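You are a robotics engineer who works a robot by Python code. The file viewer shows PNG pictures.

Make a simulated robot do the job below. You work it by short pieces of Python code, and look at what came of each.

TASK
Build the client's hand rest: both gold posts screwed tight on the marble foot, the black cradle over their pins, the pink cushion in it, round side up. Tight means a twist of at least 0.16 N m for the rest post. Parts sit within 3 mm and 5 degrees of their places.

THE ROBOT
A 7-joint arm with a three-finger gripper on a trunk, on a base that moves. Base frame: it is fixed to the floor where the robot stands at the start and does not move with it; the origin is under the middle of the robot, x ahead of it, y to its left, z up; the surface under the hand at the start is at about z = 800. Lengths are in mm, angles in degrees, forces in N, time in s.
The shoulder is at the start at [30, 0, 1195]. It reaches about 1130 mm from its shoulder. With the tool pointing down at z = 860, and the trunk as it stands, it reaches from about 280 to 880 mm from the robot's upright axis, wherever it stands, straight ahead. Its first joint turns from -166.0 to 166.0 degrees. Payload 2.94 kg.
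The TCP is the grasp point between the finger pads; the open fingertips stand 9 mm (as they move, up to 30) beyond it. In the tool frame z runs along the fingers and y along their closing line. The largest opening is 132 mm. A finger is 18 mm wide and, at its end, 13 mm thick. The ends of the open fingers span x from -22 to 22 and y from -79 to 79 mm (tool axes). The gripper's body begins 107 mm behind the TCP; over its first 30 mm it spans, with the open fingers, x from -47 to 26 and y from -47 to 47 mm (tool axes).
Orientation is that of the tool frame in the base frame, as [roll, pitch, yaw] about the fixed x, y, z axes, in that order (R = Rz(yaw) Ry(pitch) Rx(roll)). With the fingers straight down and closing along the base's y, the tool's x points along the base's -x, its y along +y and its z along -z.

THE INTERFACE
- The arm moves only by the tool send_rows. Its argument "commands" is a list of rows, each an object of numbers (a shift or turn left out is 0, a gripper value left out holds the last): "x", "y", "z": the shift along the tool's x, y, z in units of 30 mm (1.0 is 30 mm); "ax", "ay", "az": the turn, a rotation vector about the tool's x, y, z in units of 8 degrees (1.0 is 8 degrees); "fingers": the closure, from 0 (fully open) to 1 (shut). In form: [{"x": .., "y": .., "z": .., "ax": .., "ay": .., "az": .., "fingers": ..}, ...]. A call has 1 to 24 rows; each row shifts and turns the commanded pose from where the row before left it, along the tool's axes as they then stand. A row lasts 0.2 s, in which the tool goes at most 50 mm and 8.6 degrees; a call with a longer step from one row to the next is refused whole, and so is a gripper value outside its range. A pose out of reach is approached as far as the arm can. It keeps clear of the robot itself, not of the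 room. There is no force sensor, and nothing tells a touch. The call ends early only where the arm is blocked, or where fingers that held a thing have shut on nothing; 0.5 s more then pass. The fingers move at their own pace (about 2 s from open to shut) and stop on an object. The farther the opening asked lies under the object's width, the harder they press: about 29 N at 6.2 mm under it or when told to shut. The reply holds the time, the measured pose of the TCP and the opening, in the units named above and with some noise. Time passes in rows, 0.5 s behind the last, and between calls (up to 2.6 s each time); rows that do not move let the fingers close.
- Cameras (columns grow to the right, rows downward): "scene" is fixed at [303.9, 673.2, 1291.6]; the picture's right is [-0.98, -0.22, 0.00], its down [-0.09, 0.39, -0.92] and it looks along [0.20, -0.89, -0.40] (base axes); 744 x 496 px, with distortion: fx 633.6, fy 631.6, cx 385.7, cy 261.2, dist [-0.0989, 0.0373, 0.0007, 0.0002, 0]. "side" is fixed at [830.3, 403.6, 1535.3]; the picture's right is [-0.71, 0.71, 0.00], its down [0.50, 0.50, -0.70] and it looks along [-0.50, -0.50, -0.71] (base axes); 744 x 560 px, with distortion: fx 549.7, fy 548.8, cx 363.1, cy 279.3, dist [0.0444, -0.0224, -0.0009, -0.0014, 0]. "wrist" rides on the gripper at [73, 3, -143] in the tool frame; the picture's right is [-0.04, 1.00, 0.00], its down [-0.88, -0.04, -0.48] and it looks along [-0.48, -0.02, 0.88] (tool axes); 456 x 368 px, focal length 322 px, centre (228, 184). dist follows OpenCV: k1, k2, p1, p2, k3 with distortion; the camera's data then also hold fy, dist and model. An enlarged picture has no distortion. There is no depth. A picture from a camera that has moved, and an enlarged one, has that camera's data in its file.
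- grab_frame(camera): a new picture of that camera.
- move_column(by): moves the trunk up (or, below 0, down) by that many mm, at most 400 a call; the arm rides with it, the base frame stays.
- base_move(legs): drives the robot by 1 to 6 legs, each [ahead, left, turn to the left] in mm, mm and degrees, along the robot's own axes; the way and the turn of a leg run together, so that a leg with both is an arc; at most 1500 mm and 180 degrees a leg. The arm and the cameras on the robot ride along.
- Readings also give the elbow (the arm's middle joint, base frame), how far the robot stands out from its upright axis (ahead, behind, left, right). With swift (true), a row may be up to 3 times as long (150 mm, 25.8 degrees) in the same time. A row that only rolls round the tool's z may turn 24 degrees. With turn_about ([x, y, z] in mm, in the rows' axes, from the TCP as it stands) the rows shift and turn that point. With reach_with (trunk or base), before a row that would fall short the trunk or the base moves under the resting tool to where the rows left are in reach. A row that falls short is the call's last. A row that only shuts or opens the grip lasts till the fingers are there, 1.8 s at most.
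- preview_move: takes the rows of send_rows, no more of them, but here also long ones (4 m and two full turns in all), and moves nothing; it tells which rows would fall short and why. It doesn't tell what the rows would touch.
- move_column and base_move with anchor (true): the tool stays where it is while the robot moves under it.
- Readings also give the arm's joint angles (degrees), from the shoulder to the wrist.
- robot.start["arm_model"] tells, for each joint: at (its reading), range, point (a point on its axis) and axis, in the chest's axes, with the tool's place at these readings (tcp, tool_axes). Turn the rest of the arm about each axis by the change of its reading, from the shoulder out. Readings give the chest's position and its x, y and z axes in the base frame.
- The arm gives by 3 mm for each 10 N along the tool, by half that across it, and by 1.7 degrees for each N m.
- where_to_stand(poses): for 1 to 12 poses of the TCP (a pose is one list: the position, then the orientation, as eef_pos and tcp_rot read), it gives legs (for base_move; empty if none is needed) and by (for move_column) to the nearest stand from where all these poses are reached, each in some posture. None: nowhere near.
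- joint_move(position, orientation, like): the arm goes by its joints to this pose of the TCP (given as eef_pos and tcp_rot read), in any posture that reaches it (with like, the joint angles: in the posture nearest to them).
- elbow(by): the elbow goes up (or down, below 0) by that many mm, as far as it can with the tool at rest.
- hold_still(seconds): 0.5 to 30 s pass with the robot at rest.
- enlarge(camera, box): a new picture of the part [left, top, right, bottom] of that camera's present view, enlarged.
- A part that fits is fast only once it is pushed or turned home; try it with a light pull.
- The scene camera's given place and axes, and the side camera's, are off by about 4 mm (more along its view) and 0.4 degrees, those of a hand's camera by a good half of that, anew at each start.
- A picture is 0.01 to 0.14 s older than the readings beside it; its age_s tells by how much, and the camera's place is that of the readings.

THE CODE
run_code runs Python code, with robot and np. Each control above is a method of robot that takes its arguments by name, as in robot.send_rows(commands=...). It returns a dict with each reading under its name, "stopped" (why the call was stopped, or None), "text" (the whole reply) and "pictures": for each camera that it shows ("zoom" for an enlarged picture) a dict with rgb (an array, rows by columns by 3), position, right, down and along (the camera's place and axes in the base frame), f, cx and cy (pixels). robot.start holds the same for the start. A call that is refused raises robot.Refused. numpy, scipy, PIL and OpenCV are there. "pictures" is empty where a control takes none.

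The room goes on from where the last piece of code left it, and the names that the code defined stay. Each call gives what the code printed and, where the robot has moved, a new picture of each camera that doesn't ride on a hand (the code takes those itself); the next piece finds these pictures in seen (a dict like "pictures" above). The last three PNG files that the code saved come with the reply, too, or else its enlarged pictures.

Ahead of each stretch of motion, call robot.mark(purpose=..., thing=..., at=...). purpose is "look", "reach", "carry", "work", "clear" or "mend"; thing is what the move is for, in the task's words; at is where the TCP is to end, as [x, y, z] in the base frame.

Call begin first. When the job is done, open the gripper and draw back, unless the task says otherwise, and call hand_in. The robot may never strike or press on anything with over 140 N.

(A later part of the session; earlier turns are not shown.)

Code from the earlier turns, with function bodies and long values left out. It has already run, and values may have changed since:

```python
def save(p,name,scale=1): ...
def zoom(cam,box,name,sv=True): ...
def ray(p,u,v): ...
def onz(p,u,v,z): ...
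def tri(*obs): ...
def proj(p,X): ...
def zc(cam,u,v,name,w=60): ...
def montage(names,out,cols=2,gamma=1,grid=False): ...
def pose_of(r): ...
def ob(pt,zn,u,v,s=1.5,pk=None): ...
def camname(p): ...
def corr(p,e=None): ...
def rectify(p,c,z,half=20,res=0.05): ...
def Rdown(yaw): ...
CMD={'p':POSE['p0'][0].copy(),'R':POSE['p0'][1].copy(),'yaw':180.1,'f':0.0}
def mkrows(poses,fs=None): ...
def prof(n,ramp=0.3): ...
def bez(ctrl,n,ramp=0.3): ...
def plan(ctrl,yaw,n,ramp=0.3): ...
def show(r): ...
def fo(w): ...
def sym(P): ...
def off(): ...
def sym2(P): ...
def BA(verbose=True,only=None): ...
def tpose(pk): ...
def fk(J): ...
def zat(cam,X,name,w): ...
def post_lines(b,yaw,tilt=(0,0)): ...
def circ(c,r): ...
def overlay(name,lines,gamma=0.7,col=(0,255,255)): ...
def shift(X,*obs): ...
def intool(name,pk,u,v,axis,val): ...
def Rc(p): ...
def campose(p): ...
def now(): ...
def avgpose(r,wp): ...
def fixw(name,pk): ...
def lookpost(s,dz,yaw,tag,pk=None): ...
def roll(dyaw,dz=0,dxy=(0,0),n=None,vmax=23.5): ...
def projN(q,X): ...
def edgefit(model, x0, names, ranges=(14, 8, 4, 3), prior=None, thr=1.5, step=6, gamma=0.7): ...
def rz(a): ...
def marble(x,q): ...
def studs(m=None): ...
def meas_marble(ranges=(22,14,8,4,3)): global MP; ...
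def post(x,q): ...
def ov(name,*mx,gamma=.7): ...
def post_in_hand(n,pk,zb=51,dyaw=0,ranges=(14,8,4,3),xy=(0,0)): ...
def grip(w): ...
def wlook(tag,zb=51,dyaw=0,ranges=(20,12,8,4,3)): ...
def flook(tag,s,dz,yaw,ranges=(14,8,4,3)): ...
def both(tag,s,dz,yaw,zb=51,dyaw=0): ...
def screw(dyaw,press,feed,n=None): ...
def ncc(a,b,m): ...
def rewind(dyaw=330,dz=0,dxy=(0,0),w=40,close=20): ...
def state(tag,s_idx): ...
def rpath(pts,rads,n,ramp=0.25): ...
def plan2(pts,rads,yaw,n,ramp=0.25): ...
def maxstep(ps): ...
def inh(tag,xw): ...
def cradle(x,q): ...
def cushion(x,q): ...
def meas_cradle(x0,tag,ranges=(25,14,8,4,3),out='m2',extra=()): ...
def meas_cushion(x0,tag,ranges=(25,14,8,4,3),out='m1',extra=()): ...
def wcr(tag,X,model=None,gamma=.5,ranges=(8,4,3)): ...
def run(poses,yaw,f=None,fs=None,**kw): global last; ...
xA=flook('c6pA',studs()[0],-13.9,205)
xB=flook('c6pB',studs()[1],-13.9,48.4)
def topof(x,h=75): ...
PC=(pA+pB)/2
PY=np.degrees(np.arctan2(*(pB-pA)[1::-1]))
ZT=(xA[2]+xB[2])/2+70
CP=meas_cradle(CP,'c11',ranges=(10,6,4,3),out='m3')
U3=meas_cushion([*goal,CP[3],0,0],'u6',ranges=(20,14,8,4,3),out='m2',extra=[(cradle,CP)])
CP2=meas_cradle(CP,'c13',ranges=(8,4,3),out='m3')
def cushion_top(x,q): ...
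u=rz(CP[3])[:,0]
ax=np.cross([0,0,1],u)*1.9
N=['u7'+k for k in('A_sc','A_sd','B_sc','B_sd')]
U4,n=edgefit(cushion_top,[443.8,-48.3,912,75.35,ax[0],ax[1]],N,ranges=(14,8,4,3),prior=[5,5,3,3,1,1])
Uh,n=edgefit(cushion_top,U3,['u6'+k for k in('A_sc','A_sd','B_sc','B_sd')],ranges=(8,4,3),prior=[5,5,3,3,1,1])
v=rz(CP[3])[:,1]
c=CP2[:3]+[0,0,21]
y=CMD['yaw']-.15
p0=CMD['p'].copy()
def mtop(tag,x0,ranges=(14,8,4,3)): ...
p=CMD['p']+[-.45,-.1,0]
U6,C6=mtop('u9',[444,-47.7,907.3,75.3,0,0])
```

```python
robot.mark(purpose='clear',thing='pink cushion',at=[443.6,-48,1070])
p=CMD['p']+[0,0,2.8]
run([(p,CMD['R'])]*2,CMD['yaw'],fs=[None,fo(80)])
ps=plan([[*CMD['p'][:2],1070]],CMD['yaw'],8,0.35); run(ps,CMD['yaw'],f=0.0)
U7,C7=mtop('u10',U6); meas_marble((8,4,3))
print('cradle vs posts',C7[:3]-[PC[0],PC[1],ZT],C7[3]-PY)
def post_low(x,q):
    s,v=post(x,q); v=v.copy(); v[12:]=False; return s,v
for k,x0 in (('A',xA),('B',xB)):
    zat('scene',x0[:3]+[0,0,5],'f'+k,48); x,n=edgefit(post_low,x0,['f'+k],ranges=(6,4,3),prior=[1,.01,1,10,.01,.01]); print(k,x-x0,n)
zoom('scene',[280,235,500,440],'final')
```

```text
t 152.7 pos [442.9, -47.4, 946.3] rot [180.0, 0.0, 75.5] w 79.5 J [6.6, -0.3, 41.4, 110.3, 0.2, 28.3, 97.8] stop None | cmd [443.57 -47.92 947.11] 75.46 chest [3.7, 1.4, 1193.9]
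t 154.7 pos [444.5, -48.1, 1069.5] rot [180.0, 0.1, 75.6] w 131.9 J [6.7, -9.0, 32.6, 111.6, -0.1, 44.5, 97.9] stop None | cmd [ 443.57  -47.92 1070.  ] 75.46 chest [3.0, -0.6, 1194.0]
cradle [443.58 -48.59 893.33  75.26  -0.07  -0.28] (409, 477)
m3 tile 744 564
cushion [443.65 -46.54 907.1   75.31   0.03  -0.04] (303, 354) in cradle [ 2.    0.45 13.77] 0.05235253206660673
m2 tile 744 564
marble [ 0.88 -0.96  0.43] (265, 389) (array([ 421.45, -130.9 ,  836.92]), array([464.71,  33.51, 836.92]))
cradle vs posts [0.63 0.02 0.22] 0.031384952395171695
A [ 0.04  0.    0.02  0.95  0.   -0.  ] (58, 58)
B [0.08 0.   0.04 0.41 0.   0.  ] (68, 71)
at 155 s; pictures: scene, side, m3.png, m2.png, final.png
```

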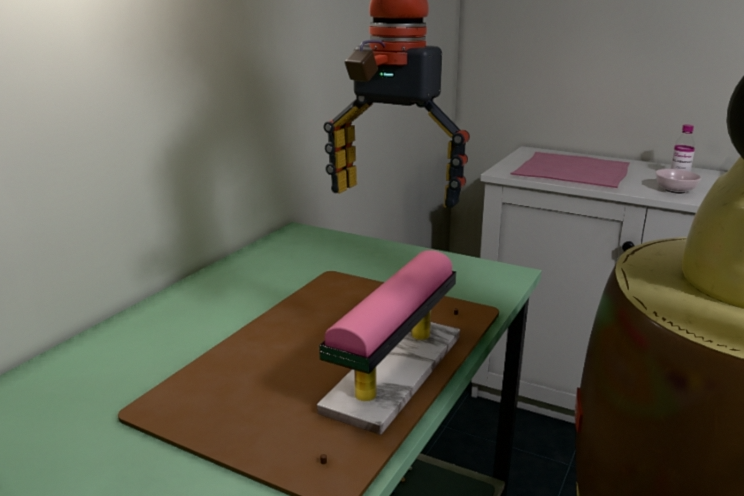

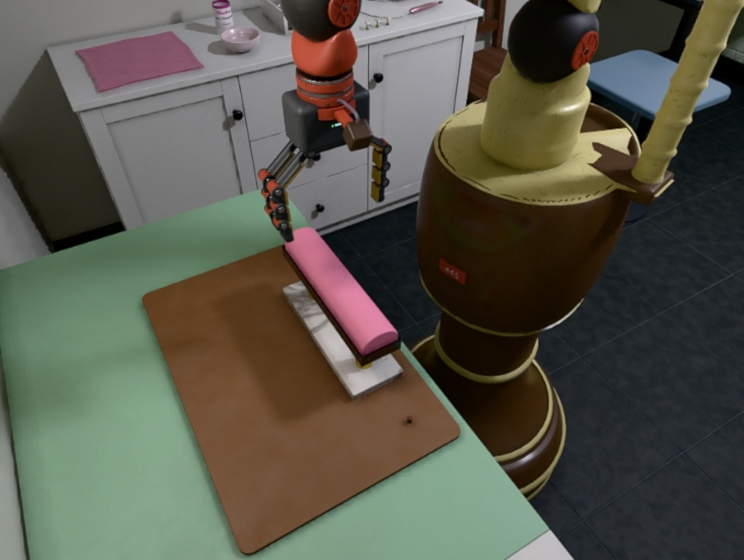

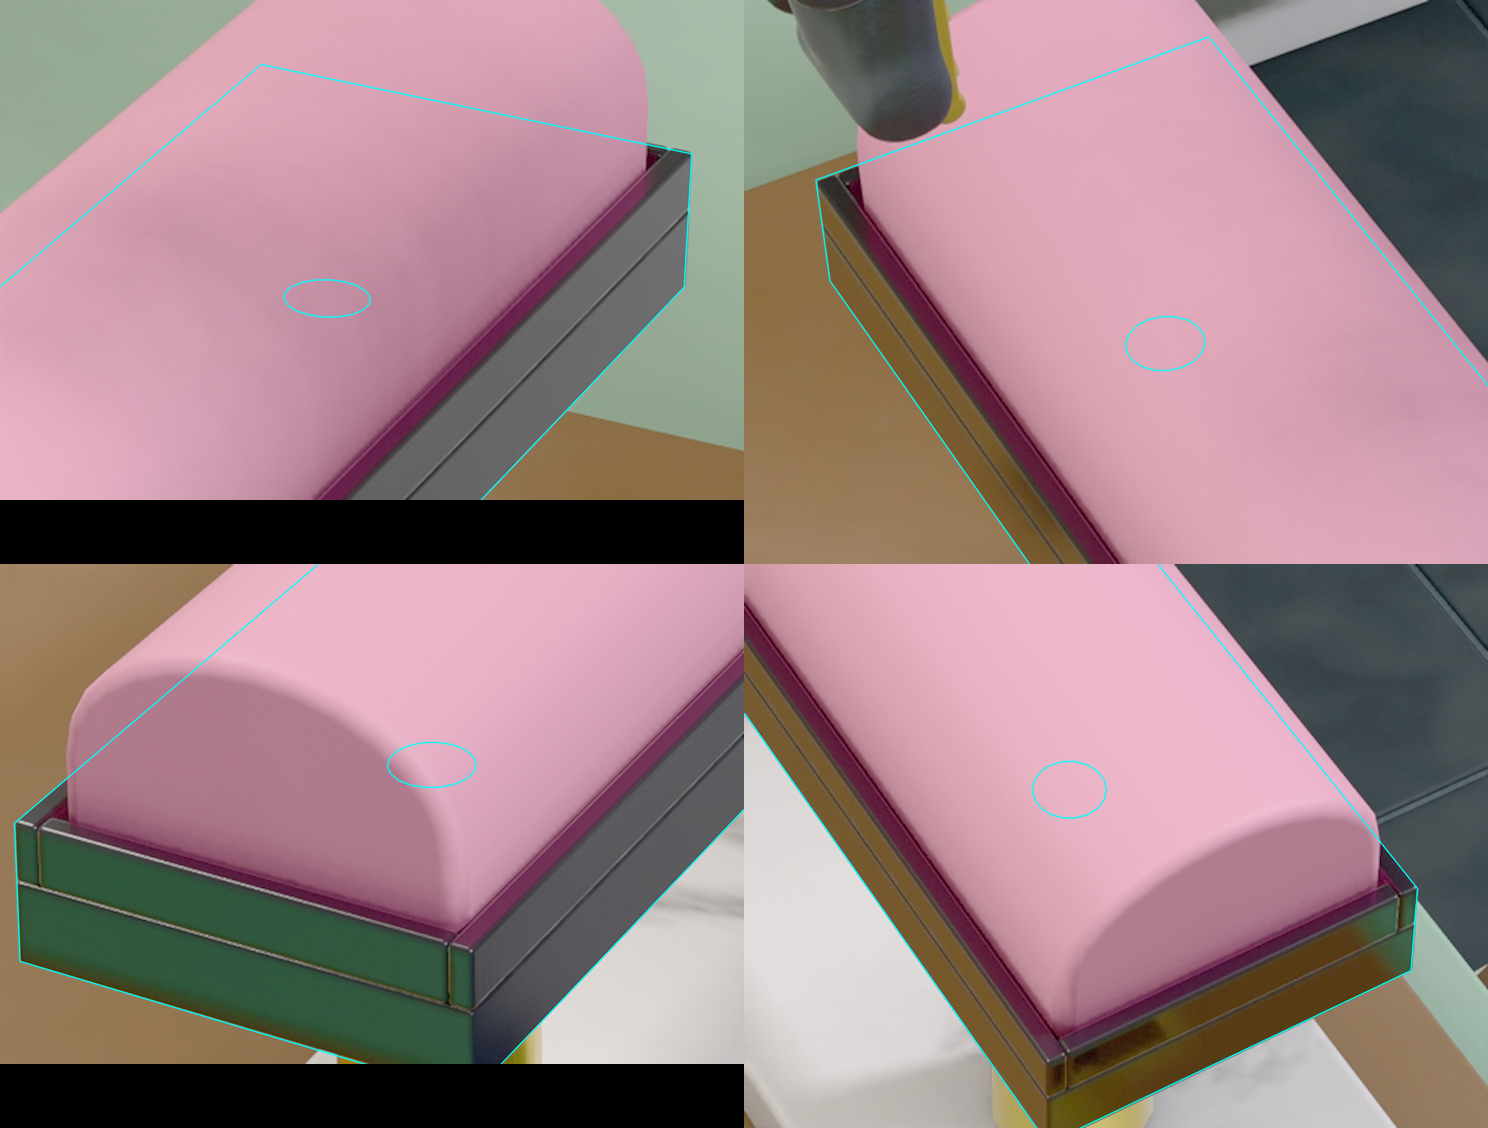

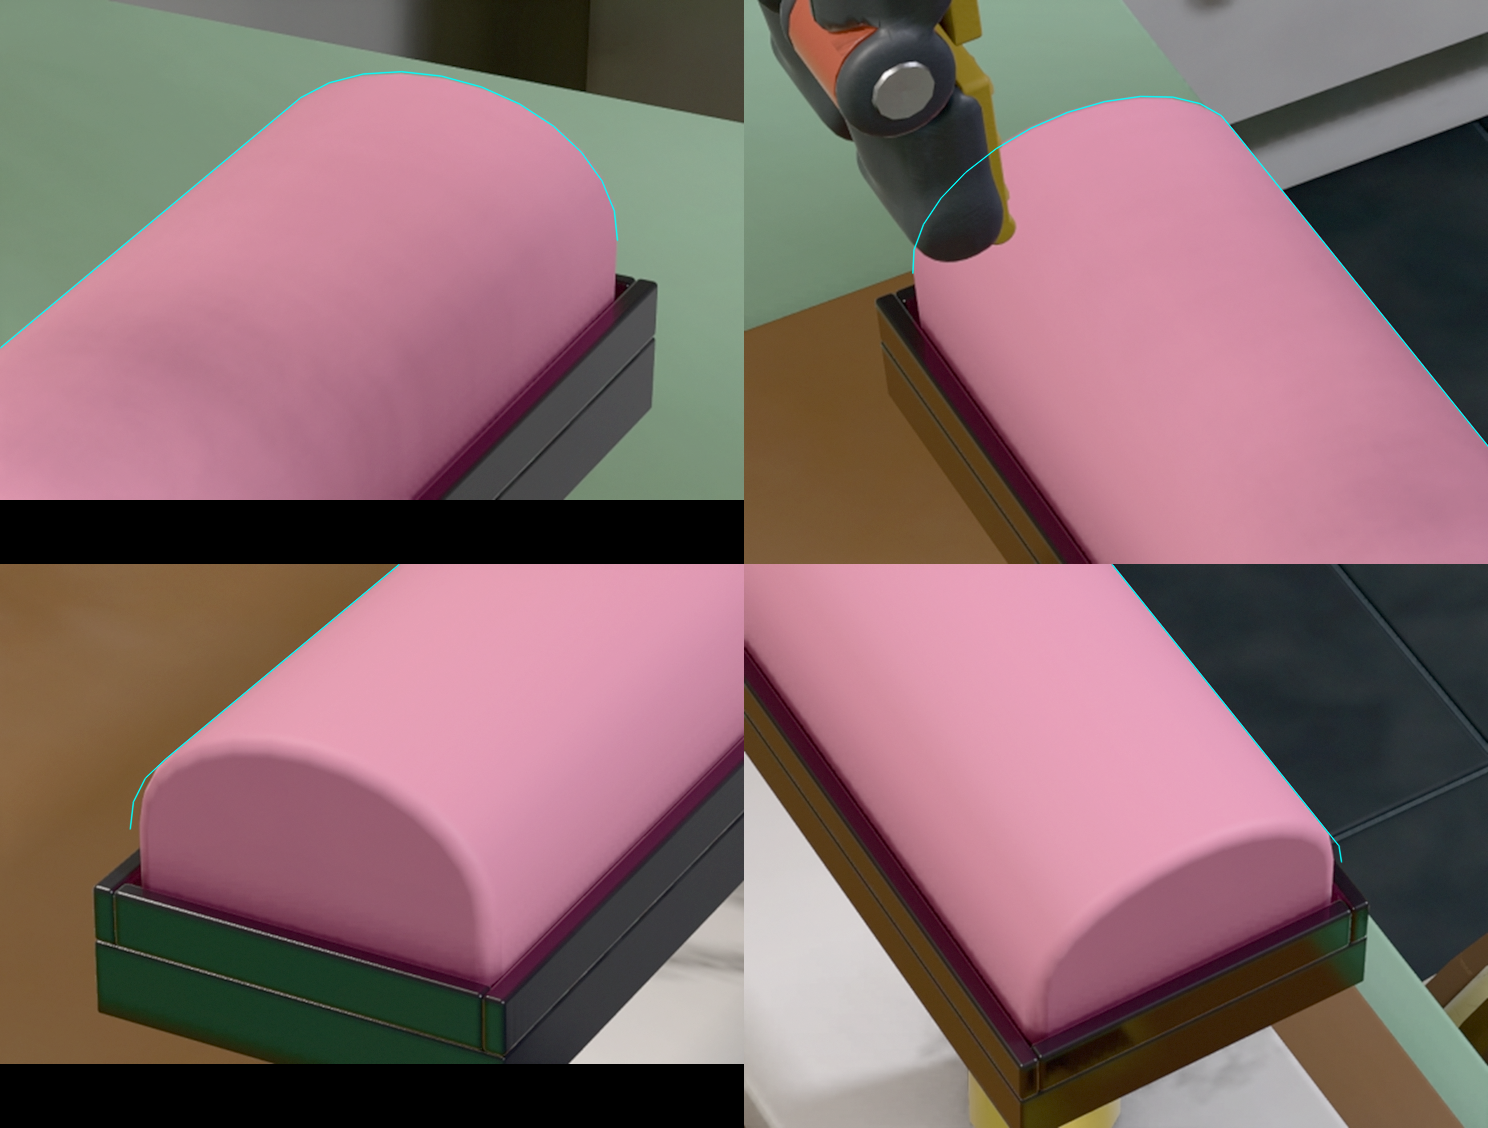

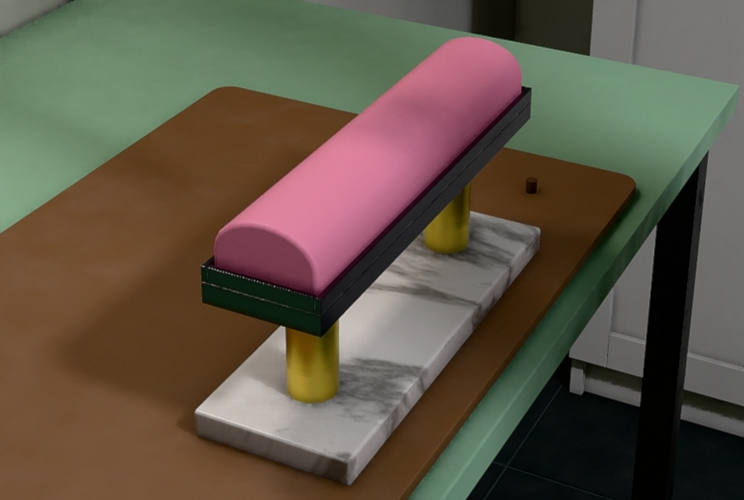

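Request:
hand_in()

```text
Handed in.
```

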